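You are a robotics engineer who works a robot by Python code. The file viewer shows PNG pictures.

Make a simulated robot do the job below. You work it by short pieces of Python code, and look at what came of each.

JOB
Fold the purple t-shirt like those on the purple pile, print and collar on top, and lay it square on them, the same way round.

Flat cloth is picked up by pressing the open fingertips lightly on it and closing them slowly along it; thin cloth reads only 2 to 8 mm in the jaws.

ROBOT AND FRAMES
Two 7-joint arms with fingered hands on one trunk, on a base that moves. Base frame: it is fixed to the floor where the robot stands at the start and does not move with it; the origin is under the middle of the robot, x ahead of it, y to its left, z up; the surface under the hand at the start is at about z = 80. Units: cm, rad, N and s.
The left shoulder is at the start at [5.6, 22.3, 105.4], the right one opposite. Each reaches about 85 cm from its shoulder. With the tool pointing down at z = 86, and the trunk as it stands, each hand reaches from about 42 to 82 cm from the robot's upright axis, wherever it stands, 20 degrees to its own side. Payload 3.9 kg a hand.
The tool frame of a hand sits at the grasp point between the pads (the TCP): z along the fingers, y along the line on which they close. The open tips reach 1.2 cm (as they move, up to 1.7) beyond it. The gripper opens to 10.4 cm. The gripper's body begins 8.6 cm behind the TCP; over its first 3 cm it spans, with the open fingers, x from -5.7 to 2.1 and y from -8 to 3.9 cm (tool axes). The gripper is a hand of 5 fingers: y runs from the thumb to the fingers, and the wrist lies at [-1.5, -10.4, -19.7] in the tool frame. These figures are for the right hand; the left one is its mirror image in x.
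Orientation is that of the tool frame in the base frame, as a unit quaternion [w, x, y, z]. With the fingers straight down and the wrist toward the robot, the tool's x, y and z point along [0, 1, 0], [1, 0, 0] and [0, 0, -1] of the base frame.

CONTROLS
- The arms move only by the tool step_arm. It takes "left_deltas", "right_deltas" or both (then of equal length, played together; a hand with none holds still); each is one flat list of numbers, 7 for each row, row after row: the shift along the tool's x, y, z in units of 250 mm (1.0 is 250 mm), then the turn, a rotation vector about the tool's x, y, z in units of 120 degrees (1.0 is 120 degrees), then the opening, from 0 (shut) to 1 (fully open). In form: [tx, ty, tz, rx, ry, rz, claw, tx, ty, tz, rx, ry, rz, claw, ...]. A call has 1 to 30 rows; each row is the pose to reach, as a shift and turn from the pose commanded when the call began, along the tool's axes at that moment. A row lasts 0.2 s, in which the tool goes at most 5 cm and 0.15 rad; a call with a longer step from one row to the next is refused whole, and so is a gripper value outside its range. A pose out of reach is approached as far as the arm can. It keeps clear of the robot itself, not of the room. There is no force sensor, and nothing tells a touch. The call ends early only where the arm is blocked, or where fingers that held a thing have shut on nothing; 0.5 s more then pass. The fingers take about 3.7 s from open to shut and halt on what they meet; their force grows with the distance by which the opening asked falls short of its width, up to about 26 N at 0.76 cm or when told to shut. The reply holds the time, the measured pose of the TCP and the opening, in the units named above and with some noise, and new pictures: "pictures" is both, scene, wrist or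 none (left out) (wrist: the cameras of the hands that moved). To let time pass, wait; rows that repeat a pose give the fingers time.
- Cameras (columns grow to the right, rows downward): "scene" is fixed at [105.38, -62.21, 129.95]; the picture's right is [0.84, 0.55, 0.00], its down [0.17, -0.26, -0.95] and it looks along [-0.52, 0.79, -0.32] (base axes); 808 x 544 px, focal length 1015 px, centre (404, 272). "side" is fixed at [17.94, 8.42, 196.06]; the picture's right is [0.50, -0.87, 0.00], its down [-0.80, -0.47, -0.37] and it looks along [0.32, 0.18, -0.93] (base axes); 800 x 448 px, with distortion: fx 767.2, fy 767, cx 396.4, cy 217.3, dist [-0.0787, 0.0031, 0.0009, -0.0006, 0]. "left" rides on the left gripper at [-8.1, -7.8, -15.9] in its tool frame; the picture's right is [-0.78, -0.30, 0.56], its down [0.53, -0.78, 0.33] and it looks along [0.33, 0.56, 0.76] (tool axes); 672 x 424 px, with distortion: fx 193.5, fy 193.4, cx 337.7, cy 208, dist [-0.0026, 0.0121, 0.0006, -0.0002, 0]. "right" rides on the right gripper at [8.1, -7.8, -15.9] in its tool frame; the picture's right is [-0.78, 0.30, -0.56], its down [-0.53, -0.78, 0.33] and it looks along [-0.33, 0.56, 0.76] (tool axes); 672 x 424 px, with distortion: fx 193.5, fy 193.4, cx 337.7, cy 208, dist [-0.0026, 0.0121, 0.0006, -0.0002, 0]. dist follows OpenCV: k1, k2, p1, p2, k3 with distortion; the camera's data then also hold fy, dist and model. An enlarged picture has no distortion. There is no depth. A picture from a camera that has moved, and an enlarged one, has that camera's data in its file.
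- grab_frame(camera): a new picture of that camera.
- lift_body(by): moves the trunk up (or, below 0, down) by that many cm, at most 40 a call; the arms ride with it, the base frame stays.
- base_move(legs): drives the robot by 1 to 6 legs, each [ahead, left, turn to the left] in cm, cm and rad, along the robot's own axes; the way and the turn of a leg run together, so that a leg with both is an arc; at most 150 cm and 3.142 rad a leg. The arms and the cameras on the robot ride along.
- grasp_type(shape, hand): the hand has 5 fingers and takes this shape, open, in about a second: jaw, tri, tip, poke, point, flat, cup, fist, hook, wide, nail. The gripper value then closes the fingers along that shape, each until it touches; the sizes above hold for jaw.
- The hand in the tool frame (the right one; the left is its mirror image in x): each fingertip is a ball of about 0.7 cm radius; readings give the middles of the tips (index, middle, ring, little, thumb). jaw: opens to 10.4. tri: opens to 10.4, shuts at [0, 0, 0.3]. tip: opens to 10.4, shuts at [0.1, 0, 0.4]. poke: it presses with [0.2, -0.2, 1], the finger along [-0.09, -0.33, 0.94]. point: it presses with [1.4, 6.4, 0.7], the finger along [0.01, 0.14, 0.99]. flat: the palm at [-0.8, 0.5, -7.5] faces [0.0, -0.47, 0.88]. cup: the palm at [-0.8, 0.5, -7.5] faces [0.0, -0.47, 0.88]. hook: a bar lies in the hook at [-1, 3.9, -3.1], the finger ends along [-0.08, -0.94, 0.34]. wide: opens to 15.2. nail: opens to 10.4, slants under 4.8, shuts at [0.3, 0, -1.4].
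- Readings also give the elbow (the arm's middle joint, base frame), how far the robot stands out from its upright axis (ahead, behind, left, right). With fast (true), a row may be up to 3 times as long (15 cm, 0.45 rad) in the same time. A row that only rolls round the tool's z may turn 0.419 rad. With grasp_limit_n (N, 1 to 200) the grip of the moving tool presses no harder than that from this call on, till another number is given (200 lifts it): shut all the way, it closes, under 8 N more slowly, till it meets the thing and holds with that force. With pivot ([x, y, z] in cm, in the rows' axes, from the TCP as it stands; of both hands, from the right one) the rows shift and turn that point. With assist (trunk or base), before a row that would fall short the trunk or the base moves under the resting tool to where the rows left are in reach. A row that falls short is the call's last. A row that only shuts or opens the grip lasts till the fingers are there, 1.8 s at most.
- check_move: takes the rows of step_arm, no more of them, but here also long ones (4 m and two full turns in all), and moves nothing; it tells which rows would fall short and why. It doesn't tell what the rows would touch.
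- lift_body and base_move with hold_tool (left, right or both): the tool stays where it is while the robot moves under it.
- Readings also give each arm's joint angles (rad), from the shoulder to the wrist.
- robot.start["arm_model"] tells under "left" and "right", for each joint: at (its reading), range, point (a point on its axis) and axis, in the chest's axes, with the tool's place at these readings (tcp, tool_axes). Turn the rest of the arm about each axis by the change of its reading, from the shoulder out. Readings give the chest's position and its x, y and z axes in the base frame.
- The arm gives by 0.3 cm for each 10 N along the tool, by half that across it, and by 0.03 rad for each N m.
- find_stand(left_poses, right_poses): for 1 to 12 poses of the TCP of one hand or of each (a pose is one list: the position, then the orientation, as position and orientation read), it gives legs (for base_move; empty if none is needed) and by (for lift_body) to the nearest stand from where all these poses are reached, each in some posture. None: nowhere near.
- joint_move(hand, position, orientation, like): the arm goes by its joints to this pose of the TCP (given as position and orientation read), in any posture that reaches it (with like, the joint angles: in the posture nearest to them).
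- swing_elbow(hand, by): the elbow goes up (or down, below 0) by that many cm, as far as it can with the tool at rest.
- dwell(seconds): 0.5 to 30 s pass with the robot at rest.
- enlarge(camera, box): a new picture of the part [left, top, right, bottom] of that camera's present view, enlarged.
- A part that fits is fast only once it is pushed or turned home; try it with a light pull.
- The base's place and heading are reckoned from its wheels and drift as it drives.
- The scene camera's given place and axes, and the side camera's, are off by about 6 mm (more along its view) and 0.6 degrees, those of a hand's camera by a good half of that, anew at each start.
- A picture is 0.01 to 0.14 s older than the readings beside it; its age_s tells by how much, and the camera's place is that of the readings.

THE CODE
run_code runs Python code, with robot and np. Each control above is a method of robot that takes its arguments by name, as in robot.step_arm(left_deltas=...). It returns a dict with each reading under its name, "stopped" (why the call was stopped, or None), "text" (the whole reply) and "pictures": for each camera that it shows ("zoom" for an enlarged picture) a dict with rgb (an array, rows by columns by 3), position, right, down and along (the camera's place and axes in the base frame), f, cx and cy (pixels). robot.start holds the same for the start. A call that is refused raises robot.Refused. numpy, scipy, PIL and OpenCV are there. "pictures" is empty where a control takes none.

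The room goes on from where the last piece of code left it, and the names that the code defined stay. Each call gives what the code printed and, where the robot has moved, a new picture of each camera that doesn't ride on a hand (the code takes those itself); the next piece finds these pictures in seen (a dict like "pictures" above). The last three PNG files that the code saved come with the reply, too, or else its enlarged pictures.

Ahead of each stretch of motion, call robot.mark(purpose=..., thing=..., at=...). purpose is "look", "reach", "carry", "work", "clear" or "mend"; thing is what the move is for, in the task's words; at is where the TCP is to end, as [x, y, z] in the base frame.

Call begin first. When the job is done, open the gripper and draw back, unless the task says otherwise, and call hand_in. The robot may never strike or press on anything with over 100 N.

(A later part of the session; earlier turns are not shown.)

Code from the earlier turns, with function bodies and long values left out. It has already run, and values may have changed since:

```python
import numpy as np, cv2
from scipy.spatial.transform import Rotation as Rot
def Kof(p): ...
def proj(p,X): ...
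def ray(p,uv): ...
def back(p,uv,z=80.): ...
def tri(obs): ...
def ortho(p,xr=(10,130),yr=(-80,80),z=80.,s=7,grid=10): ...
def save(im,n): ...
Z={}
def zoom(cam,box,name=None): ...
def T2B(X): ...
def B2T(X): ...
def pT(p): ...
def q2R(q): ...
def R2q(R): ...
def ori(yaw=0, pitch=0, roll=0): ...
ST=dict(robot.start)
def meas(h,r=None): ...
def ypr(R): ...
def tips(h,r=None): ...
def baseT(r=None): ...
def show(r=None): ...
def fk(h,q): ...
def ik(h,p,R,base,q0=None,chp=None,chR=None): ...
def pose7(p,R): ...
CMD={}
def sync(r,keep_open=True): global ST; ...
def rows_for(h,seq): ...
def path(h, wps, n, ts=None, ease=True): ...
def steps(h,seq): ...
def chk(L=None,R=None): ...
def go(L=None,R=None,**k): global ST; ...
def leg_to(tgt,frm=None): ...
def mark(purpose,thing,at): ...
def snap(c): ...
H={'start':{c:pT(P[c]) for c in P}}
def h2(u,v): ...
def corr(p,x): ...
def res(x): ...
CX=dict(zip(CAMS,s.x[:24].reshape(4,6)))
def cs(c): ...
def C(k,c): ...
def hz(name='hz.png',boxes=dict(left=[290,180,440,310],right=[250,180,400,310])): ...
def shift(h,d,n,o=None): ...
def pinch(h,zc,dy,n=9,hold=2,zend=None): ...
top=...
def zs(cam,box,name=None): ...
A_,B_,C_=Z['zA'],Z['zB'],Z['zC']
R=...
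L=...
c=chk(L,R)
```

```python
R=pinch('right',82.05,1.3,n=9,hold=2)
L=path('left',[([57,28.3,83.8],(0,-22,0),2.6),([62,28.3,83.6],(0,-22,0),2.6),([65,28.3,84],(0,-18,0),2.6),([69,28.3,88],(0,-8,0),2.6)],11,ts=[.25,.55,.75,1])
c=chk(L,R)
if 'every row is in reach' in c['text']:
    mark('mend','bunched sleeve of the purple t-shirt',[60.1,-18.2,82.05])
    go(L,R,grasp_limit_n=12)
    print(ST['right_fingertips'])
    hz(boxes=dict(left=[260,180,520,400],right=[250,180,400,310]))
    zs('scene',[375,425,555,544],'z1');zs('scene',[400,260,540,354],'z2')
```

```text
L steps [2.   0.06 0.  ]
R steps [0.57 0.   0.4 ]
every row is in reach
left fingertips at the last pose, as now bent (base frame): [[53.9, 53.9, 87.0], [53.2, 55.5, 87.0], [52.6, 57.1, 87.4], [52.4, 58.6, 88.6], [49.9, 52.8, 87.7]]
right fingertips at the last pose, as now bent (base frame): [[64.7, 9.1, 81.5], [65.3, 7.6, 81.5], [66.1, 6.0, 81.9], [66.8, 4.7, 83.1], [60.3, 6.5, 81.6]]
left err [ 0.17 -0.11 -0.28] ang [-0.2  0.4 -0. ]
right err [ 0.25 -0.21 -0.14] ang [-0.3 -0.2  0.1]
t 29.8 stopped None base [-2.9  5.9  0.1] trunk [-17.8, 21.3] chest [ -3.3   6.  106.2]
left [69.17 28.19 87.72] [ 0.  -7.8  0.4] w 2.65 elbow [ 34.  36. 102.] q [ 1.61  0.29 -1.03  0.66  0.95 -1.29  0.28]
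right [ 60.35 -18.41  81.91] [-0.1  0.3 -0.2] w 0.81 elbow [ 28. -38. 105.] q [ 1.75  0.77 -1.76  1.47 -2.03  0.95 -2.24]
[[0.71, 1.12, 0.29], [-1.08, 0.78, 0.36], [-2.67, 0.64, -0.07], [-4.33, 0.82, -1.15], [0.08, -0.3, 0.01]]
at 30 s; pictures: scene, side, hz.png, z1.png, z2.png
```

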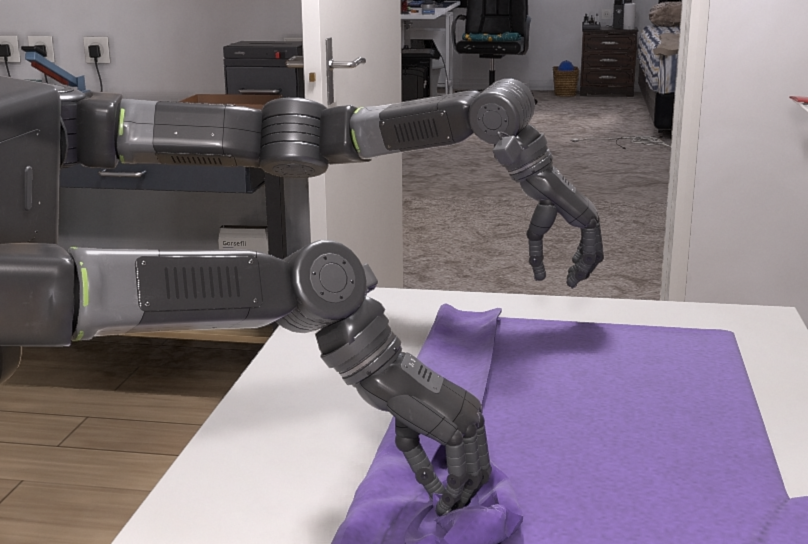

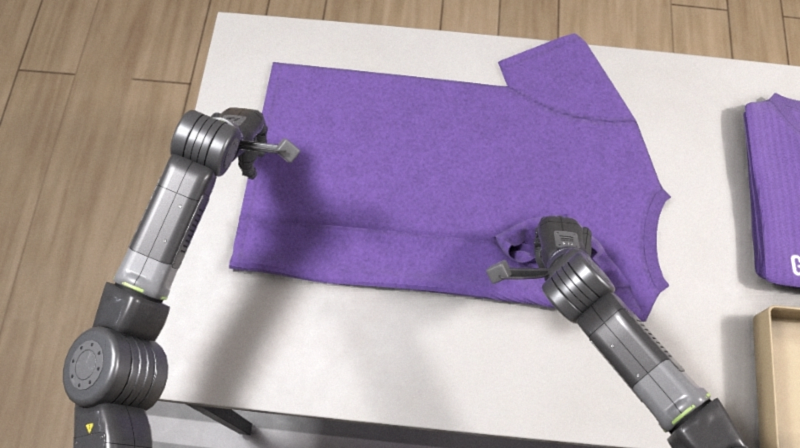

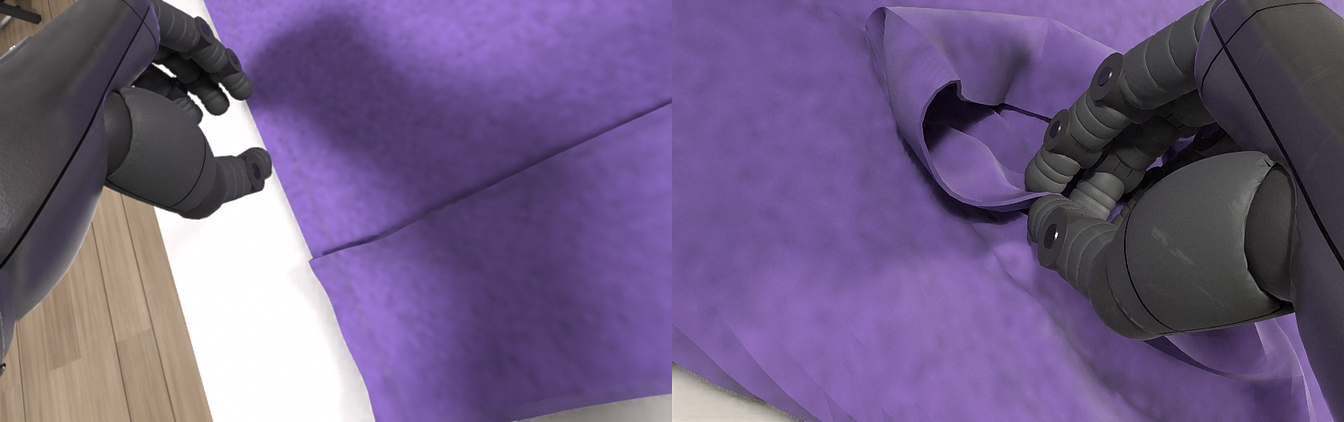

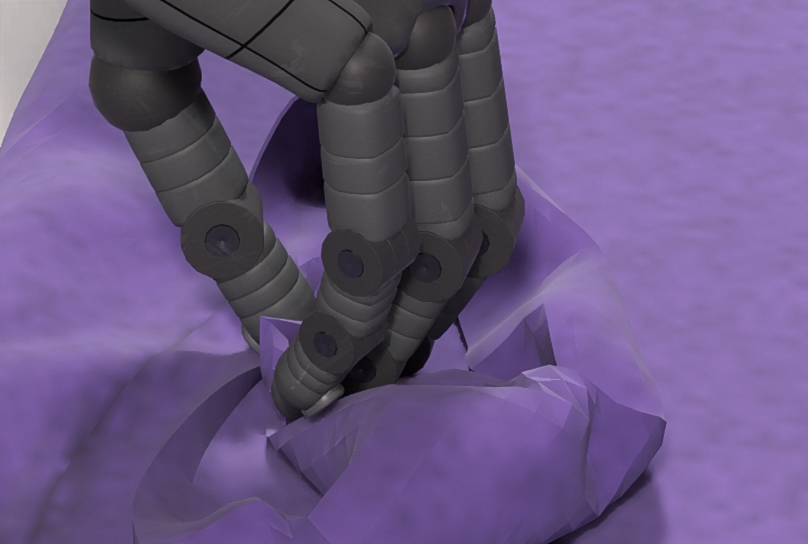

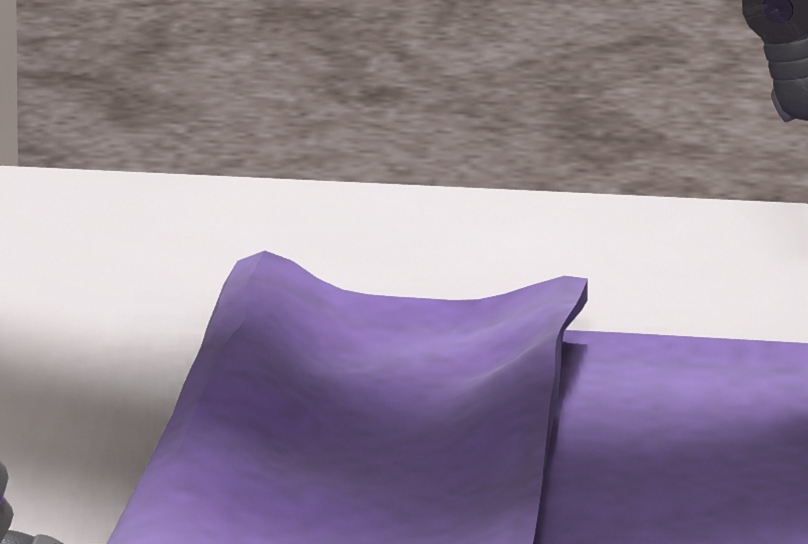

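```python
R=path('right',[([61.5,-18.2,85.5],(0,0,0),0),([66,-18.2,87],(0,-5,0),0),([70.3,-18.2,84.3],(0,-10,0),0)],11,ts=[.3,.65,1])
c=chk(None,R)
if 'every row is in reach' in c['text']:
    mark('mend','bunched sleeve of the purple t-shirt',[70.3,-18.2,84.3])
    go(None,R)
    print(ST['right_fingertips'])
    top();zs('right',[120,150,450,424],'z2')
    zs('scene',[375,400,615,544],'z1')
```

```text
R steps [1.76 0.04 0.  ]
every row is in reach
right fingertips at the last pose, as now bent (base frame): [[72.6, 12.7, 83.7], [73.1, 11.0, 83.8], [73.7, 9.5, 84.1], [74.7, 8.2, 85.2], [71.6, 11.7, 84.2]]
right err [ 0.28 -0.51 -0.08] ang [-1.2 -0.1  0.6]
t 32.6 stopped None base [-2.9  5.9  0.1] trunk [-17.8, 21.3] chest [ -3.2   6.  106.2]
left [69.07 28.21 87.72] [ 0.  -7.8  0.2] w 2.65 elbow [ 34.  36. 102.] q [ 1.6   0.3  -1.03  0.67  0.95 -1.3   0.29]
right [ 70.58 -18.71  84.22] [-0.7 -8.8 -0.2] w 0.75 elbow [ 35. -22. 105.] q [ 1.72  0.24 -1.6   0.38 -1.62  1.07 -2.98]
[[0.6, 1.09, 0.29], [-1.08, 0.78, 0.36], [-2.66, 0.61, -0.09], [-4.25, 0.85, -1.24], [0.07, -0.18, 0.01]]
at 33 s; pictures: scene, side, top.png, z2.png, z1.png
```

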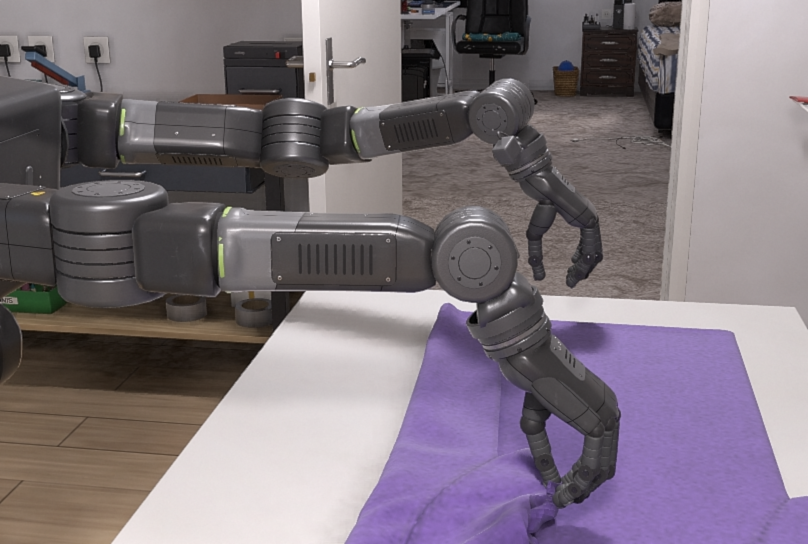

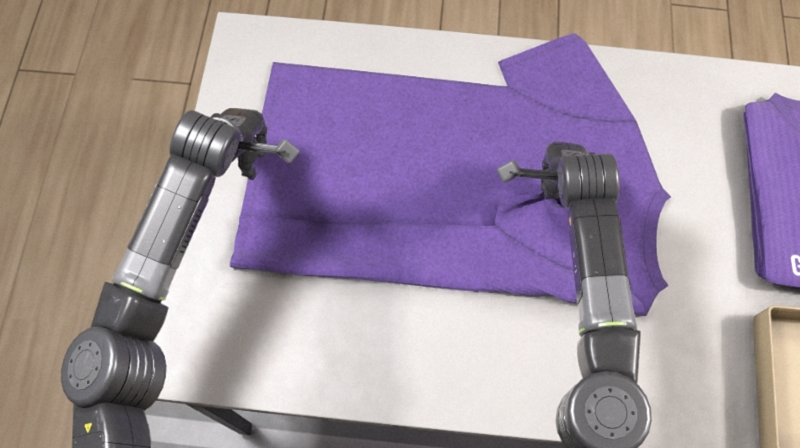

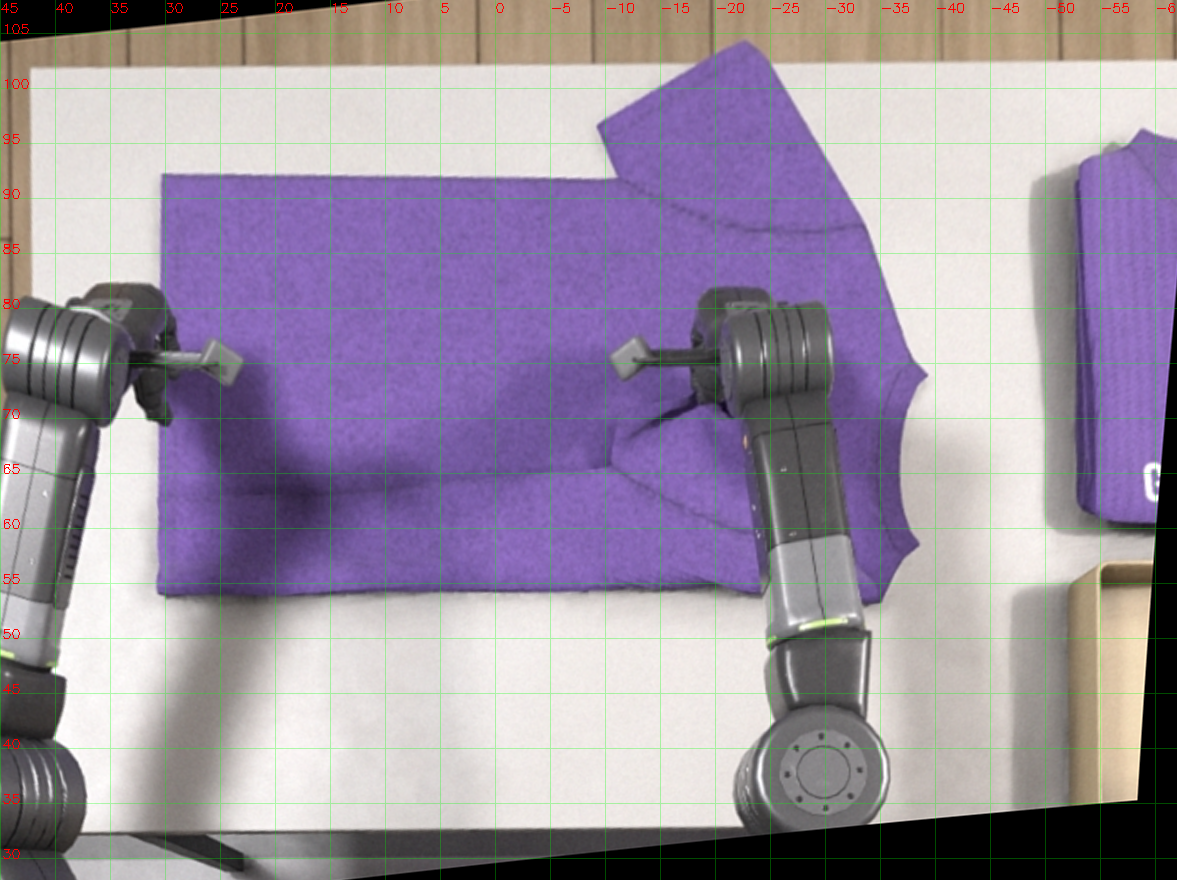

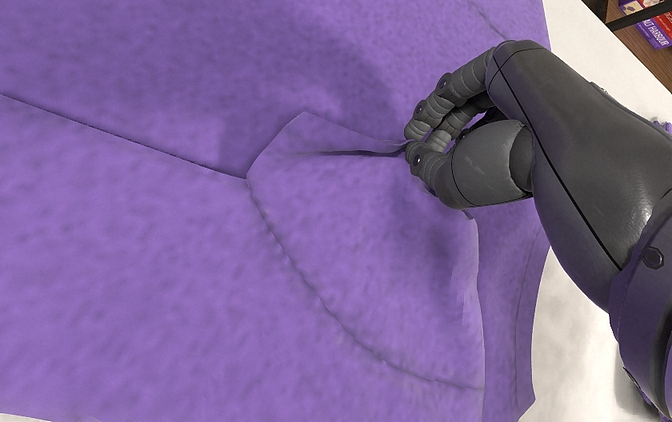

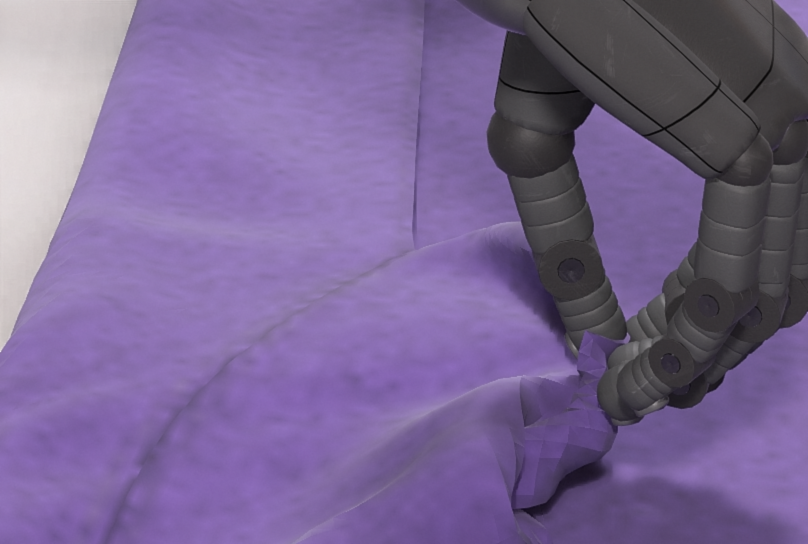

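```python
R=path('right',[([70.3,-18.2,82.6],(0,-8,0),0),([70.6,-18.2,82.6],(0,-6,0),1.5),([72.5,-18.4,83.2],(0,2,0),2.6),([77,-19.5,88],(0,18,0),2.6)],13,ts=[.22,.45,.68,1])
L=path('left',[([69,28.3,88],(0,-8,0),2.6),([69,28.3,88],(0,-8,0),2.6),([71,27.8,88],(0,6,0),2.6)],13,ts=[.3,.6,1])
c=chk(L,R)
if 'every row is in reach' in c['text']:
    mark('clear','sleeve of the purple t-shirt',[77,-19.5,88])
    go(L,R)
    top();zs('right',[120,150,450,424],'z2')
    H['h3']={c:snap(c) for c in ['left','right','side','scene']};H['h3']['st']=ST
for ba in [14,16,17,18]:
  for bl in [0,3]:
    base=[ba,bl,0];s=f'{base}: '
    for h,p,o in [('left',[90,27.5,81.3],(0,0)),('left',[75,27.5,83],(0,55)),('right',[100.3,-22,81.3],(0,0)),('right',[100.3,-22,81.3],(0,10)),('right',[100.3,-22,81.3],(0,20)),('right',[100.3,-22,81.3],(0,30)),('right',[100.3,-22,81.3],(25,10)),('right',[63,-21,83],(0,30)),('right',[63,-21,83],(0,50)),('right',[63,-21,83],(0,10))]:
        q,e,el=ik(h,p,ori(*o),base,q0=ST[h+'_joint angles']);s+=f'{h[0]}{p[0]}/{o}:{e:.1f} '
    print(s)
```

```text
L steps [0.5  0.06 0.  ]
R steps [1.67 0.07 0.75]
every row is in reach
left fingertips at the last pose, as now bent (base frame): [[56.0, 54.3, 87.5], [55.3, 55.9, 87.5], [54.7, 57.5, 87.9], [54.1, 58.9, 89.2], [52.0, 53.2, 87.2]]
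right fingertips at the last pose, as now bent (base frame): [[79.4, 14.2, 88.0], [79.8, 12.5, 87.9], [80.2, 11.0, 88.1], [80.7, 9.4, 89.3], [78.4, 13.2, 87.8]]
left err [ 0.15 -0.09 -0.31] ang [ 0.3  0.3 -0. ]
right err [ 0.26 -0.14 -0.07] ang [-0.5 -0.2  0.3]
t 37.0 stopped None base [-2.9  5.9  0.1] trunk [-17.8, 21.3] chest [ -3.3   6.  106.4]
left [71.15 27.71 87.69] [0.  5.7 0.3] w 2.65 elbow [ 33.  40. 100.] q [ 1.52  0.41 -1.07  0.92  0.84 -1.11  0.47]
right [ 77.26 -19.64  87.93] [-0.3 18.5 -0.1] w 2.65 elbow [ 34. -27. 104.] q [ 1.71  0.41 -1.67  0.69 -1.93  0.6  -2.61]
[14, 0, 0]: l90/(0, 0):0.0 l75/(0, 55):0.0 r100.3/(0, 0):6.3 r100.3/(0, 10):4.2 r100.3/(0, 20):2.4 r100.3/(0, 30):1.0 r100.3/(25, 10):7.5 r63/(0, 30):3.3 r63/(0, 50):4.9 r63/(0, 10):0.0 
[14, 3, 0]: l90/(0, 0):0.0 l75/(0, 55):0.0 r100.3/(0, 0):6.4 r100.3/(0, 10):4.3 r100.3/(0, 20):2.5 r100.3/(0, 30):1.0 r100.3/(25, 10):7.9 r63/(0, 30):2.5 r63/(0, 50):3.8 r63/(0, 10):0.0 
[16, 0, 0]: l90/(0, 0):0.0 l75/(0, 55):0.0 r100.3/(0, 0):4.8 r100.3/(0, 10):2.6 r100.3/(0, 20):0.7 r100.3/(0, 30):0.0 r100.3/(25, 10):6.3 r63/(0, 30):3.5 r63/(0, 50):4.9 r63/(0, 10):0.0 
[16, 3, 0]: l90/(0, 0):0.0 l75/(0, 55):0.0 r100.3/(0, 0):4.9 r100.3/(0, 10):2.7 r100.3/(0, 20):0.8 r100.3/(0, 30):0.0 r100.3/(25, 10):6.7 r63/(0, 30):2.5 r63/(0, 50):3.8 r63/(0, 10):0.0 
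[17, 0, 0]: l90/(0, 0):0.0 l75/(0, 55):0.0 r100.3/(0, 0):4.0 r100.3/(0, 10):1.8 r100.3/(0, 20):0.0 r100.3/(0, 30):0.0 r100.3/(25, 10):5.7 r63/(0, 30):3.6 r63/(0, 50):5.0 r63/(0, 10):0.0 
[17, 3, 0]: l90/(0, 0):0.0 l75/(0, 55):0.0 r100.3/(0, 0):4.1 r100.3/(0, 10):2.0 r100.3/(0, 20):0.0 r100.3/(0, 30):0.0 r100.3/(25, 10):6.2 r63/(0, 30):2.5 r63/(0, 50):3.8 r63/(0, 10):0.0 
[18, 0, 0]: l90/(0, 0):0.0 l75/(0, 55):0.0 r100.3/(0, 0):3.3 r100.3/(0, 10):1.0 r100.3/(0, 20):0.0 r100.3/(0, 30):0.0 r100.3/(25, 10):5.2 r63/(0, 30):3.6 r63/(0, 50):5.0 r63/(0, 10):0.0 
[18, 3, 0]: l90/(0, 0):0.0 l75/(0, 55):0.0 r100.3/(0, 0):3.4 r100.3/(0, 10):1.2 r100.3/(0, 20):0.0 r100.3/(0, 30):0.0 r100.3/(25, 10):5.7 r63/(0, 30):2.5 r63/(0, 50):3.8 r63/(0, 10):0.0
at 37 s; pictures: scene, side, top.png, z2.png
```

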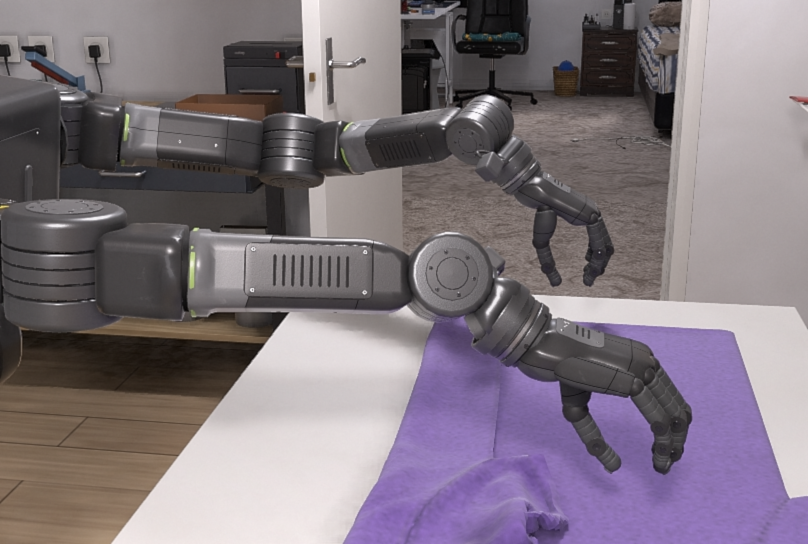

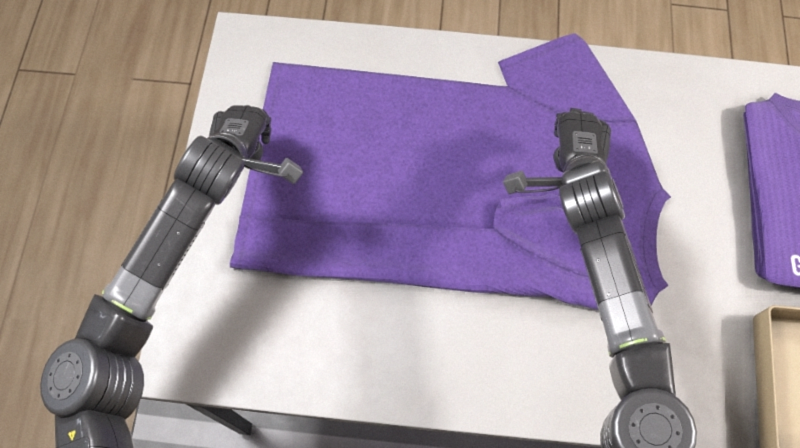

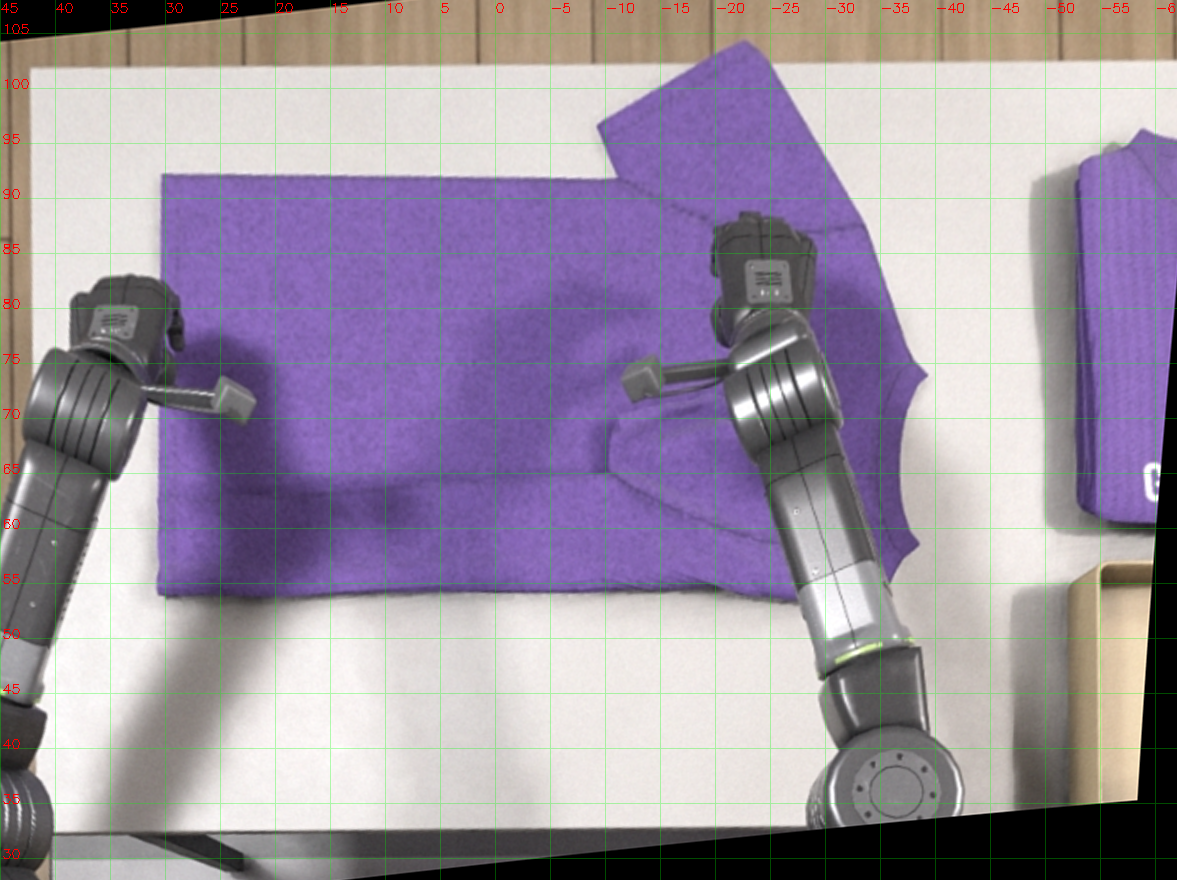

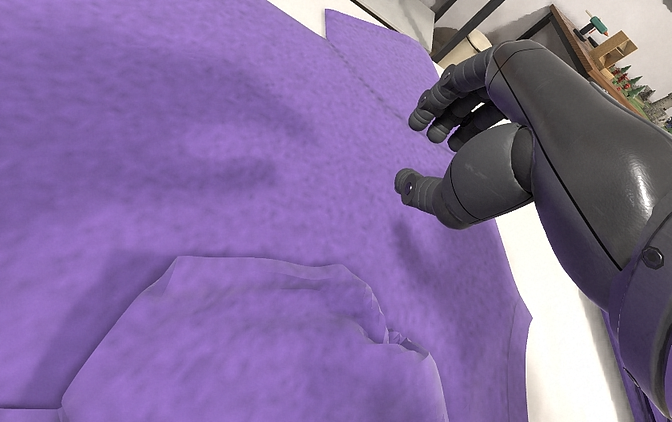

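```python
for n,(a,b) in {'anchor':((1178,745),(178,757)),'band':((1255,825),(103,840))}.items():
    X,e=tri([(C('b1','left'),h2(*a)),(C('b1','right'),h2(*b))]);print(n,(X-[-2.9,5.9,0]).round(1),e)
# hip disc silhouette in robot frame
for k,uv,b in [('start',(43,365),[0,0,-23.8]),('b1',(20,343),[-2.9,5.9,0.1]),('start',(75,280),[0,0,-23.8]),('b1',(58,250),[-2.9,5.9,0.1])]:
    c,D=ray(C(k,'scene'),[uv]);Rb=Rot.from_euler('z',-b[2],degrees=True);c=Rb.apply(c-[b[0],b[1],0]);D=Rb.apply(D[0])
    print(k,[ (c+D*(y-c[1])/D[1]).round(1).tolist() for y in (-10,0,5,10)])
p0=CMD['right'][0]
for a in [78,80,82,85,88,92]:
    s=[(np.array([a,-21,81.3]),ori(0,0),2.6)]
    print(a,robot.check_move(right_deltas=rows_for('right',s))['text'].split('right fingertips')[0])
zs('scene',[0,230,160,400],'z1')
```

```text
anchor [ 9.9 16.4 24.5] [array([-1.5, -1.5]), array([-1.3,  1.6])]
band [ 4.  16.3 27.3] [array([-1.2, -1.1]), array([-0.7,  0.9])]
start [[31.7, -10.0, 93.6], [17.4, 0.0, 86.5], [10.2, 5.0, 83.0], [3.0, 10.0, 79.4]]
b1 [[14.6, -10.0, 87.6], [8.3, 0.0, 83.1], [5.1, 5.0, 80.9], [2.0, 10.0, 78.7]]
start [[37.6, -10.0, 102.7], [24.4, 0.0, 97.4], [17.8, 5.0, 94.8], [11.2, 10.0, 92.1]]
b1 [[20.4, -10.0, 98.6], [14.8, 0.0, 95.3], [11.9, 5.0, 93.6], [9.1, 10.0, 91.9]]
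78 right hand would fall short: row 1 (row 1: joint 7 at its end (1 is at the shoulder); short by 2.8 cm and 0.122 rad; the last pose is in reach with the trunk moved by -10.0 cm; with assist the robot looks for a place from which the rows are in reach)

80 right hand would fall short: row 1 (row 1: joint 7 at its end (1 is at the shoulder); short by 4.0 cm and 0.175 rad; the last pose is in reach with the trunk moved by -10.0 cm; with assist the robot looks for a place from which the rows are in reach)

82 right hand would fall short: row 1 (row 1: joint 7 at its end (1 is at the shoulder); short by 5.3 cm and 0.192 rad; no clear posture reaches the last pose from here; it does with the base 10.0 cm ahead and 0.0 to the left and the trunk moved by -15.0; with assist the robot looks for a place from which the rows are in reach)

85 right hand would fall short: row 1 (row 1: joint 7 at its end (1 is at the shoulder); short by 7.4 cm and 0.227 rad; no clear posture reaches the last pose from here; it does with the base 10.0 cm ahead and 0.0 to the left and the trunk moved by -15.0; with assist the robot looks for a place from which the rows are in reach)

88 right hand would fall short: row 1 (row 1: joint 7 at its end (1 is at the shoulder); short by 9.8 cm and 0.244 rad; no clear posture reaches the last pose from here; it does with the base 20.0 cm ahead and 0.0 to the left; with assist the robot looks for a place from which the rows are in reach)

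92 right hand would fall short: row 1 (row 1: joint 7 at its end (1 is at the shoulder); short by 13.3 cm and 0.262 rad; no clear posture reaches the last pose from here; it does with the base 20.0 cm ahead and 0.0 to the left and the trunk moved by -15.0; with assist the robot looks for a place from which the rows are in reach)
at 37 s; pictures: scene, side, z1.png
```

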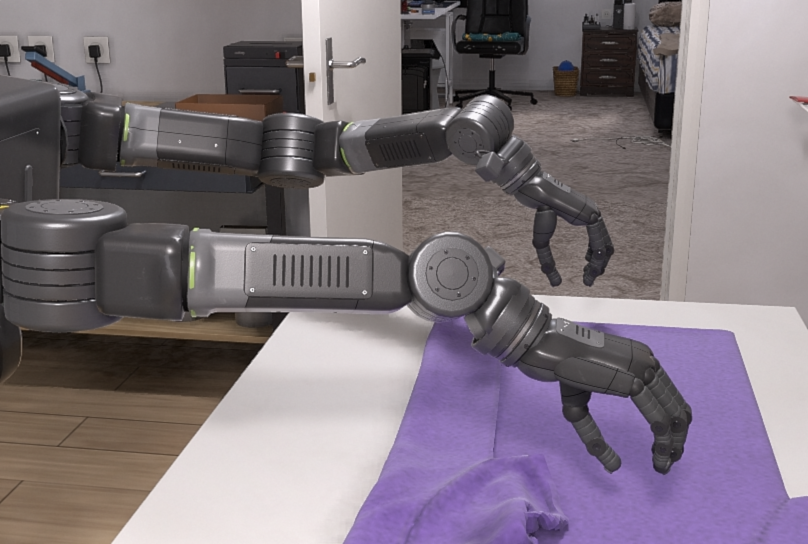

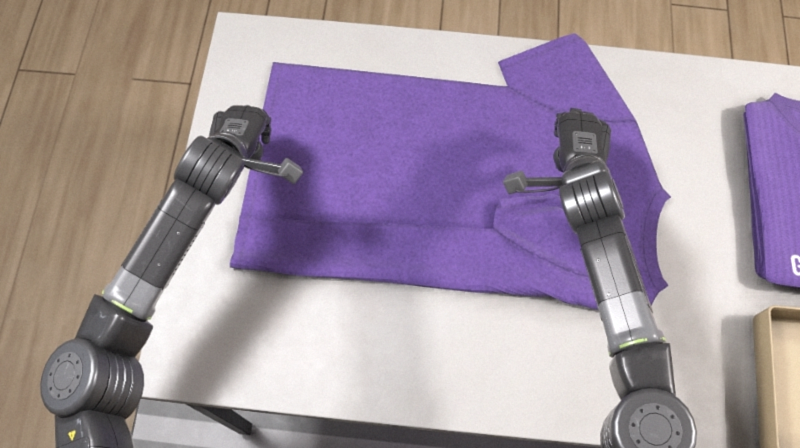

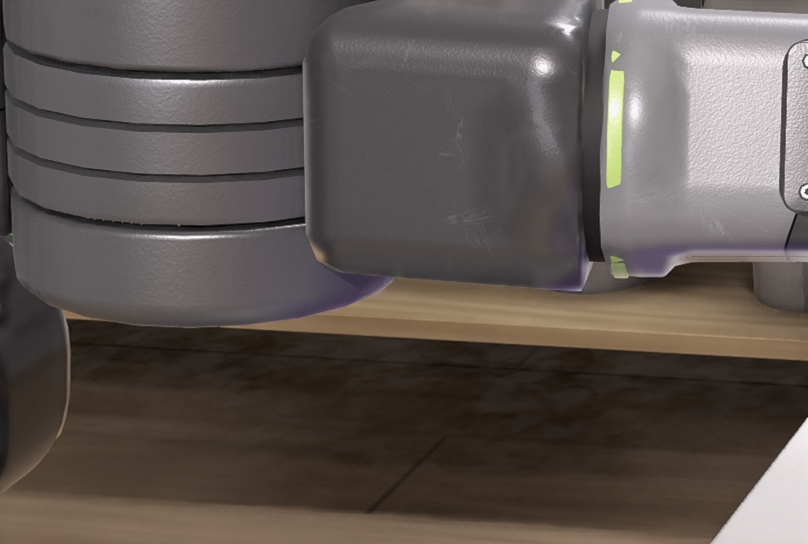

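```python
print('leg foot',back(C('h1','right'),[h2(112,405),h2(135,392)],1.).round(1))
print('leg foot (b1 left)',back(C('b1','left'),[h2(922,577)],1.).round(1))
pts=[h2(*u) for u in [(0,815),(100,745),(180,690),(270,650),(350,643),(420,655),(455,700),(466,770),(462,840)]]
for z in [18,23]: print(z,(back(C('b1','right'),pts,z)-[-2.9,5.9,0])[:,:2].round(0).tolist())
pts=[h2(*u) for u in [(1344,567),(1200,565),(1110,590),(1070,640),(1068,700),(1100,770),(1140,840)]]
for z in [18,23]: print(z,(back(C('b1','left'),pts,z)-[-2.9,5.9,0])[:,:2].round(0).tolist())
for base in [[22,1,0],[23,1,0],[22,-2,0],[23,4,0]]:
    s=f'{base}: '
    for h,p,o in [('left',[90,27.5,81.3],(0,0)),('right',[100.3,-22,81.3],(-10,0)),('right',[100.3,-22,81.3],(-20,0)),('right',[100.3,-22,81.3],(-20,5)),('right',[99,-19,81.3],(0,0)),('right',[99,-19,81.3],(25,0))]:
        q,e,el=ik(h,p,ori(*o),base,q0=ST[h+'_joint angles']);s+=f'{h[0]}{p[0]}/{o}:{e:.1f} q4 {q[3]:.2f} q7 {q[6]:.2f} | '
    print(s)
for base in [[22,1,0],[14,1,0],[10,1,0],[6,1,0],[10,6,0],[14,8,10]]:
    s=f'{base}: '
    for h,p,o in [('left',[74,27.5,83],(0,45)),('right',[63,-21,83],(0,0)),('right',[63,-21,83],(0,20)),('right',[63,-21,83],(0,35)),('right',[63,-21,83],(15,35)),('right',[63,-21,83],(15,50))]:
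        q,e,el=ik(h,p,ori(*o),base,q0=ST[h+'_joint angles']);s+=f'{o}:{e:.1f} {q[3]:.1f},{q[4]:.2f},{q[5]:.1f} ez{el[2]:.0f}| '
    print(s)
```

```text
leg foot [[34.7 37.9  1. ]
 [37.6 38.   1. ]]
leg foot (b1 left) [[34.9 39.1  1. ]]
18 [[3.0, 28.0], [9.0, 25.0], [15.0, 23.0], [22.0, 17.0], [26.0, 7.0], [27.0, -5.0], [22.0, -15.0], [13.0, -23.0], [4.0, -28.0]]
23 [[5.0, 27.0], [10.0, 25.0], [16.0, 22.0], [23.0, 16.0], [26.0, 7.0], [27.0, -4.0], [22.0, -14.0], [14.0, -22.0], [5.0, -27.0]]
18 [[23.0, -13.0], [26.0, -3.0], [26.0, 8.0], [21.0, 18.0], [14.0, 24.0], [7.0, 26.0], [-0.0, 27.0]]
23 [[23.0, -11.0], [26.0, -1.0], [26.0, 9.0], [22.0, 18.0], [15.0, 24.0], [8.0, 26.0], [2.0, 27.0]]
[22, 1, 0]: l90/(0, 0):0.0 q4 1.24 q7 0.52 | r100.3/(-10, 0):0.2 q4 0.13 q7 -2.81 | r100.3/(-20, 0):0.4 q4 0.13 q7 -2.55 | r100.3/(-20, 5):0.0 q4 0.47 q7 -2.27 | r99/(0, 0):0.0 q4 0.47 q7 -2.78 | r99/(25, 0):3.8 q4 0.81 q7 -2.95 | 
[23, 1, 0]: l90/(0, 0):0.0 q4 1.30 q7 0.55 | r100.3/(-10, 0):0.0 q4 0.43 q7 -2.60 | r100.3/(-20, 0):0.0 q4 0.37 q7 -2.40 | r100.3/(-20, 5):0.0 q4 0.62 q7 -2.17 | r99/(0, 0):0.0 q4 0.62 q7 -2.67 | r99/(25, 0):3.3 q4 0.85 q7 -2.95 | 
[22, -2, 0]: l90/(0, 0):0.0 q4 1.21 q7 0.45 | r100.3/(-10, 0):0.3 q4 0.13 q7 -2.75 | r100.3/(-20, 0):0.5 q4 0.13 q7 -2.50 | r100.3/(-20, 5):0.0 q4 0.43 q7 -2.24 | r99/(0, 0):0.0 q4 0.44 q7 -2.74 | r99/(25, 0):3.3 q4 0.77 q7 -2.95 | 
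[23, 4, 0]: l90/(0, 0):0.0 q4 1.31 q7 0.61 | r100.3/(-10, 0):0.0 q4 0.43 q7 -2.67 | r100.3/(-20, 0):0.0 q4 0.39 q7 -2.45 | r100.3/(-20, 5):0.0 q4 0.63 q7 -2.22 | r99/(0, 0):0.0 q4 0.62 q7 -2.73 | r99/(25, 0):3.8 q4 0.88 q7 -2.95 | 
[22, 1, 0]: (0, 45):0.0 2.2,-0.49,-0.9 ez96| (0, 0):0.0 2.4,-2.33,1.3 ez106| (0, 20):3.0 2.5,-2.81,1.3 ez103| (0, 35):4.5 2.5,-2.81,0.9 ez76| (15, 35):1.9 2.5,-2.81,0.7 ez82| (15, 50):9.2 2.4,-2.19,-0.0 ez100| 
[14, 1, 0]: (0, 45):0.0 2.0,-0.27,-0.7 ez87| (0, 0):0.0 2.1,-2.26,1.2 ez106| (0, 20):0.3 2.3,-2.81,1.2 ez104| (0, 35):3.6 2.3,-2.81,1.0 ez76| (15, 35):0.0 2.3,-2.81,0.9 ez80| (15, 50):0.4 2.2,-2.81,0.5 ez78| 
[10, 1, 0]: (0, 45):0.0 1.8,-0.23,-0.7 ez87| (0, 0):0.0 2.0,-2.21,1.2 ez107| (0, 20):0.0 2.2,-2.80,1.2 ez101| (0, 35):3.6 2.2,-2.81,1.0 ez76| (15, 35):0.0 2.2,-2.81,0.8 ez81| (15, 50):0.3 2.1,-2.81,0.5 ez77| 
[6, 1, 0]: (0, 45):0.0 1.6,-0.19,-0.6 ez86| (0, 0):0.0 1.8,-2.16,1.1 ez107| (0, 20):0.0 2.0,-2.75,1.1 ez102| (0, 35):3.5 2.1,-2.81,1.0 ez77| (15, 35):0.0 2.0,-2.81,0.8 ez84| (15, 50):0.1 2.0,-2.81,0.5 ez78| 
[10, 6, 0]: (0, 45):0.0 1.8,-0.31,-0.8 ez87| (0, 0):0.0 2.0,-2.17,1.1 ez107| (0, 20):0.0 2.2,-2.77,1.0 ez103| (0, 35):1.9 2.2,-2.81,1.0 ez77| (15, 35):0.0 2.1,-2.81,0.6 ez89| (15, 50):0.0 2.1,-2.73,0.4 ez80| 
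[14, 8, 10]: (0, 45):0.0 1.8,-0.33,-0.9 ez87| (0, 0):0.0 2.2,-2.22,1.1 ez106| (0, 20):0.5 2.4,-2.81,1.0 ez105| (0, 35):4.4 2.4,-2.81,0.7 ez98| (15, 35):1.7 2.3,-2.81,0.4 ez98| (15, 50):4.3 2.3,-2.81,0.2 ez94|
at 37 s; pictures: none, as the robot has not moved
```

```python
QU=[1.4,.8,-1,1.6,.8,-1.2,.7]
def scan(bases,poses):
    for base in bases:
        s=f'{base}: '
        for h,p,o in poses:
            q,e,el=ik(h,p,ori(*o),base,q0=QU);s+=f'{h[0]}{p[0]},{p[1]}/{o}: e{e:.1f} q4 {q[3]:.1f} q6 {q[5]:.1f} ez{el[2]:.0f} | '
        print(s)
scan([[22,1,0],[23,2,0],[23,6,0],[24,6,0]],[('right',[99.3,-18,81.3],(0,0)),('right',[99.3,-18,81.3],(25,0)),('right',[64,-18,83],(0,0)),('right',[64,-18,83],(0,20)),('right',[64,-18,83],(0,35)),('right',[64,-18,83],(-25,35))])
print()
scan([[20,0,30],[20,-5,45],[15,-5,45],[20,5,30],[20,-15,45]],[('left',[57.5,29,81.3],(90,0)),('right',[78,29,81.3],(90,0)),('left',[57.5,15,100],(90,10)),('right',[78,15,100],(90,10))])
print()
scan([[15,-35,45],[10,-35,45],[5,-35,30],[5,-30,20],[0,-45,45],[0,-55,45]],[('left',[57.5,-35,84],(90,30)),('right',[78,-35,84],(90,30)),('left',[57.5,-35,84],(90,10)),('right',[78,-35,84],(90,10)),('left',[57.5,-4,82],(90,0)),('right',[78,-4,82],(90,0))])
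print()
scan([[20,-30,-12],[22,-30,-15],[18,-30,-20],[0,-65,0]],[('left',[94,-55,117],(0,35)),('right',[94,-77,117],(0,35)),('left',[61,-55,86],(0,25)),('right',[61,-77,86],(0,25))])
```

```text
[22, 1, 0]: r99.3,-18/(0, 0): e0.0 q4 0.4 q6 -1.0 ez101 | r99.3,-18/(25, 0): e0.7 q4 0.1 q6 -0.9 ez104 | r64,-18/(0, 0): e0.0 q4 2.4 q6 -1.6 ez96 | r64,-18/(0, 20): e2.0 q4 2.5 q6 -1.4 ez111 | r64,-18/(0, 35): e2.6 q4 2.5 q6 -1.6 ez104 | r64,-18/(-25, 35): e0.0 q4 2.4 q6 -2.0 ez81 | 
[23, 2, 0]: r99.3,-18/(0, 0): e0.0 q4 0.6 q6 -1.0 ez100 | r99.3,-18/(25, 0): e0.0 q4 0.2 q6 -1.0 ez103 | r64,-18/(0, 0): e0.0 q4 2.4 q6 -1.6 ez97 | r64,-18/(0, 20): e2.9 q4 2.5 q6 -1.3 ez111 | r64,-18/(0, 35): e3.4 q4 2.5 q6 -1.6 ez103 | r64,-18/(-25, 35): e0.3 q4 2.5 q6 -2.0 ez81 | 
[23, 6, 0]: r99.3,-18/(0, 0): e0.0 q4 0.6 q6 -1.0 ez100 | r99.3,-18/(25, 0): e0.2 q4 0.1 q6 -1.0 ez104 | r64,-18/(0, 0): e0.0 q4 2.4 q6 -1.5 ez99 | r64,-18/(0, 20): e2.9 q4 2.5 q6 -1.1 ez111 | r64,-18/(0, 35): e3.3 q4 2.5 q6 -1.4 ez107 | r64,-18/(-25, 35): e1.5 q4 2.5 q6 -2.0 ez85 | 
[24, 6, 0]: r99.3,-18/(0, 0): e0.0 q4 0.7 q6 -1.0 ez99 | r99.3,-18/(25, 0): e0.0 q4 0.4 q6 -1.0 ez101 | r64,-18/(0, 0): e0.0 q4 2.4 q6 -1.5 ez99 | r64,-18/(0, 20): e3.7 q4 2.5 q6 -1.1 ez111 | r64,-18/(0, 35): e4.0 q4 2.5 q6 -1.4 ez106 | r64,-18/(-25, 35): e2.1 q4 2.5 q6 -2.0 ez84 | 

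[20, 0, 30]: l57.5,29/(90, 0): e0.0 q4 1.8 q6 -2.0 ez106 | r78,29/(90, 0): e0.0 q4 1.0 q6 -1.2 ez96 | l57.5,15/(90, 10): e0.0 q4 1.5 q6 -2.0 ez126 | r78,15/(90, 10): e0.0 q4 1.5 q6 -1.4 ez100 | 
[20, -5, 45]: l57.5,29/(90, 0): e0.0 q4 1.5 q6 -2.0 ez101 | r78,29/(90, 0): e0.0 q4 1.2 q6 -1.2 ez96 | l57.5,15/(90, 10): e0.0 q4 1.4 q6 -2.0 ez123 | r78,15/(90, 10): e0.0 q4 1.7 q6 -1.4 ez101 | 
[15, -5, 45]: l57.5,29/(90, 0): e0.0 q4 1.3 q6 -2.0 ez99 | r78,29/(90, 0): e0.0 q4 0.9 q6 -1.2 ez97 | l57.5,15/(90, 10): e1.8 q4 1.3 q6 -2.0 ez120 | r78,15/(90, 10): e0.0 q4 1.4 q6 -1.4 ez101 | 
[20, 5, 30]: l57.5,29/(90, 0): e0.0 q4 1.7 q6 -2.0 ez107 | r78,29/(90, 0): e0.0 q4 1.2 q6 -1.2 ez95 | l57.5,15/(90, 10): e0.2 q4 1.4 q6 -2.0 ez126 | r78,15/(90, 10): e0.0 q4 1.6 q6 -1.5 ez100 | 
[20, -15, 45]: l57.5,29/(90, 0): e0.0 q4 1.4 q6 -2.0 ez95 | r78,29/(90, 0): e0.0 q4 0.6 q6 -1.1 ez99 | l57.5,15/(90, 10): e0.0 q4 1.5 q6 -2.0 ez121 | r78,15/(90, 10): e0.0 q4 1.4 q6 -1.3 ez102 | 

[15, -35, 45]: l57.5,-35/(90, 30): e17.3 q4 1.7 q6 -2.0 ez103 | r78,-35/(90, 30): e0.0 q4 1.6 q6 -0.8 ez105 | l57.5,-35/(90, 10): e13.0 q4 1.6 q6 -1.9 ez103 | r78,-35/(90, 10): e0.0 q4 1.7 q6 -0.8 ez106 | l57.5,-4/(90, 0): e0.0 q4 1.3 q6 -2.0 ez101 | r78,-4/(90, 0): e0.0 q4 1.1 q6 -1.2 ez96 | 
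[10, -35, 45]: l57.5,-35/(90, 30): e18.3 q4 1.6 q6 -2.0 ez97 | r78,-35/(90, 30): e0.0 q4 1.4 q6 -0.9 ez104 | l57.5,-35/(90, 10): e14.6 q4 1.5 q6 -1.8 ez103 | r78,-35/(90, 10): e0.0 q4 1.4 q6 -1.0 ez104 | l57.5,-4/(90, 0): e0.0 q4 0.9 q6 -1.9 ez98 | r78,-4/(90, 0): e0.0 q4 0.7 q6 -1.2 ez98 | 
[5, -35, 30]: l57.5,-35/(90, 30): e14.4 q4 1.3 q6 -2.0 ez104 | r78,-35/(90, 30): e0.0 q4 0.8 q6 -1.4 ez93 | l57.5,-35/(90, 10): e10.5 q4 1.3 q6 -1.9 ez104 | r78,-35/(90, 10): e0.0 q4 0.8 q6 -1.5 ez96 | l57.5,-4/(90, 0): e0.0 q4 1.0 q6 -2.0 ez98 | r78,-4/(90, 0): e5.1 q4 0.1 q6 -1.0 ez104 | 
[5, -30, 20]: l57.5,-35/(90, 30): e13.7 q4 1.2 q6 -2.0 ez106 | r78,-35/(90, 30): e0.0 q4 0.1 q6 -1.5 ez101 | l57.5,-35/(90, 10): e9.3 q4 1.2 q6 -2.0 ez104 | r78,-35/(90, 10): e0.0 q4 0.4 q6 -1.5 ez100 | l57.5,-4/(90, 0): e0.0 q4 1.2 q6 -2.0 ez103 | r78,-4/(90, 0): e6.1 q4 0.1 q6 -1.0 ez104 | 
[0, -45, 45]: l57.5,-35/(90, 30): e16.4 q4 1.4 q6 -1.8 ez98 | r78,-35/(90, 30): e0.0 q4 0.7 q6 -1.4 ez94 | l57.5,-35/(90, 10): e13.5 q4 1.2 q6 -1.6 ez103 | r78,-35/(90, 10): e0.0 q4 0.7 q6 -1.4 ez98 | l57.5,-4/(90, 0): e4.8 q4 0.5 q6 -1.4 ez104 | r78,-4/(90, 0): e7.8 q4 0.1 q6 -0.9 ez103 | 
[0, -55, 45]: l57.5,-35/(90, 30): e11.7 q4 1.2 q6 -1.8 ez99 | r78,-35/(90, 30): e0.0 q4 0.4 q6 -1.3 ez97 | l57.5,-35/(90, 10): e9.4 q4 1.1 q6 -1.7 ez103 | r78,-35/(90, 10): e0.0 q4 0.2 q6 -1.3 ez103 | l57.5,-4/(90, 0): e5.9 q4 0.2 q6 -1.2 ez104 | r78,-4/(90, 0): e12.7 q4 0.1 q6 -0.7 ez103 | 

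[20, -30, -12]: l94,-55/(0, 35): e2.4 q4 0.3 q6 -1.0 ez117 | r94,-77/(0, 35): e0.1 q4 0.1 q6 -0.8 ez117 | l61,-55/(0, 25): e0.0 q4 1.6 q6 -2.0 ez104 | r61,-77/(0, 25): e0.0 q4 2.1 q6 -0.4 ez106 | 
[22, -30, -15]: l94,-55/(0, 35): e0.5 q4 0.3 q6 -1.1 ez117 | r94,-77/(0, 35): e0.0 q4 0.4 q6 -0.8 ez115 | l61,-55/(0, 25): e0.0 q4 1.7 q6 -2.0 ez108 | r61,-77/(0, 25): e0.0 q4 2.1 q6 -0.4 ez106 | 
[18, -30, -20]: l94,-55/(0, 35): e1.1 q4 0.1 q6 -1.0 ez117 | r94,-77/(0, 35): e3.8 q4 0.1 q6 -0.6 ez116 | l61,-55/(0, 25): e0.0 q4 1.7 q6 -2.0 ez106 | r61,-77/(0, 25): e0.0 q4 1.9 q6 -0.6 ez100 | 
[0, -65, 0]: l94,-55/(0, 35): e8.5 q4 0.1 q6 -0.4 ez114 | r94,-77/(0, 35): e8.4 q4 0.1 q6 -0.4 ez114 | l61,-55/(0, 25): e0.0 q4 1.9 q6 -1.3 ez93 | r61,-77/(0, 25): e0.0 q4 1.9 q6 -1.3 ez92 |
at 37 s; pictures: none, as the robot has not moved
```

```python
mark('reach','far side of the purple t-shirt',[99.3,-18.6,84])
r=robot.base_move(legs=[leg_to([22.8,4,0])]);sync(r);show();print(r['text'][:300])
CMD['left']=(CMD['left'][0],CMD['left'][1],2.6);CMD['right']=(CMD['right'][0],CMD['right'][1],2.6)
L=path('left',[([89.5,28,83.6],(0,1.5,0),2.6)],7);R=path('right',[([99,-18.5,83.6],(-3,1.2,0),2.6)],7)
c=chk(L,R)
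if not r['stopped'] and 'every row is in reach' in c['text']:
    go(L,R)
    H['h4']={c:snap(c) for c in ['left','right','side','scene']};H['h4']['st']=ST
    for h in ['left','right']: print(tips(h).round(2))
    a=ortho(C('h4','left'),(74,106),(12,46),z=80.1,s=20,grid=2);b=ortho(C('h4','right'),(76,108),(-34,0),z=80.1,s=20,grid=2)
    save(np.hstack([a,b]),'o.png');top()
```

```text
t 39.7 stopped None base [22.4  4.2  0.4] trunk [-17.8, 21.3] chest [ 24.7   4.3 106.6]
left [96.95 26.27 87.58] [0.3 5.5 0.2] w 2.65 elbow [57. 40. 99.] q [ 1.5   0.48 -1.06  1.08  0.82 -1.16  0.54]
right [103.28 -21.08  87.76] [ 0.3 18.2 -0.1] w 2.65 elbow [ 58. -32. 105.] q [ 1.74  0.5  -1.69  0.88 -2.04  0.62 -2.47]
time_s: 39.7
left_position: [78.1, 63.16, 87.58]
left_orientation: [0.025, 0.543, 0.838, 0.041]
left_gripper_width: 2.65
left_shape: jaw
left_fingertips: [[-0.59, 2.05, 0.4], [1.14, 1.99, 0.39], [2.76, 2.12, 0.06], [4.27, 2.29, -1.17], [-0.06, -2.07, 0.3]]
left_joint angles: [1.497, 0.475, -1.063, 1
L steps [1.56 0.01 0.  ]
R steps [1.18 0.05 0.  ]
every row is in reach
left fingertips at the last pose, as now bent (base frame): [[72.4, 61.9, 83.4], [71.7, 63.4, 83.4], [71.1, 65.0, 83.8], [70.6, 66.5, 85.0], [68.4, 60.8, 83.4]]
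right fingertips at the last pose, as now bent (base frame): [[99.4, 24.2, 83.4], [100.0, 22.6, 83.4], [100.5, 21.1, 83.8], [101.3, 19.7, 85.0], [95.8, 22.2, 83.4]]
left err [-0.31 -0.01  0.15] ang [ 0.1 -0.  -0. ]
right err [-0.36 -0.02  0.16] ang [-0.  -0.4  0. ]
t 42.5 stopped None base [22.4  4.2  0.4] trunk [-17.8, 21.3] chest [ 24.7   4.4 106.6]
left [89.19 27.99 83.75] [ 0.   1.4 -0. ] w 2.65 elbow [53. 46. 96.] q [ 1.35  0.67 -1.04  1.45  0.83 -1.26  0.66]
right [ 98.64 -18.52  83.76] [-3.   1.2 -0.4] w 2.65 elbow [ 59. -30. 105.] q [ 1.74  0.43 -1.69  0.85 -1.86  0.9  -2.53]
[[91.25 27.4  83.4 ]
 [91.19 29.13 83.41]
 [91.31 30.75 83.74]
 [91.45 32.26 84.97]
 [87.13 27.93 83.4 ]]
[[100.69 -18.02  83.4 ]
 [100.67 -19.73  83.37]
 [100.49 -21.33  83.84]
 [100.66 -22.9   85.01]
 [ 96.5  -18.45  83.41]]
at 42 s; pictures: scene, side, o.png, top.png
```

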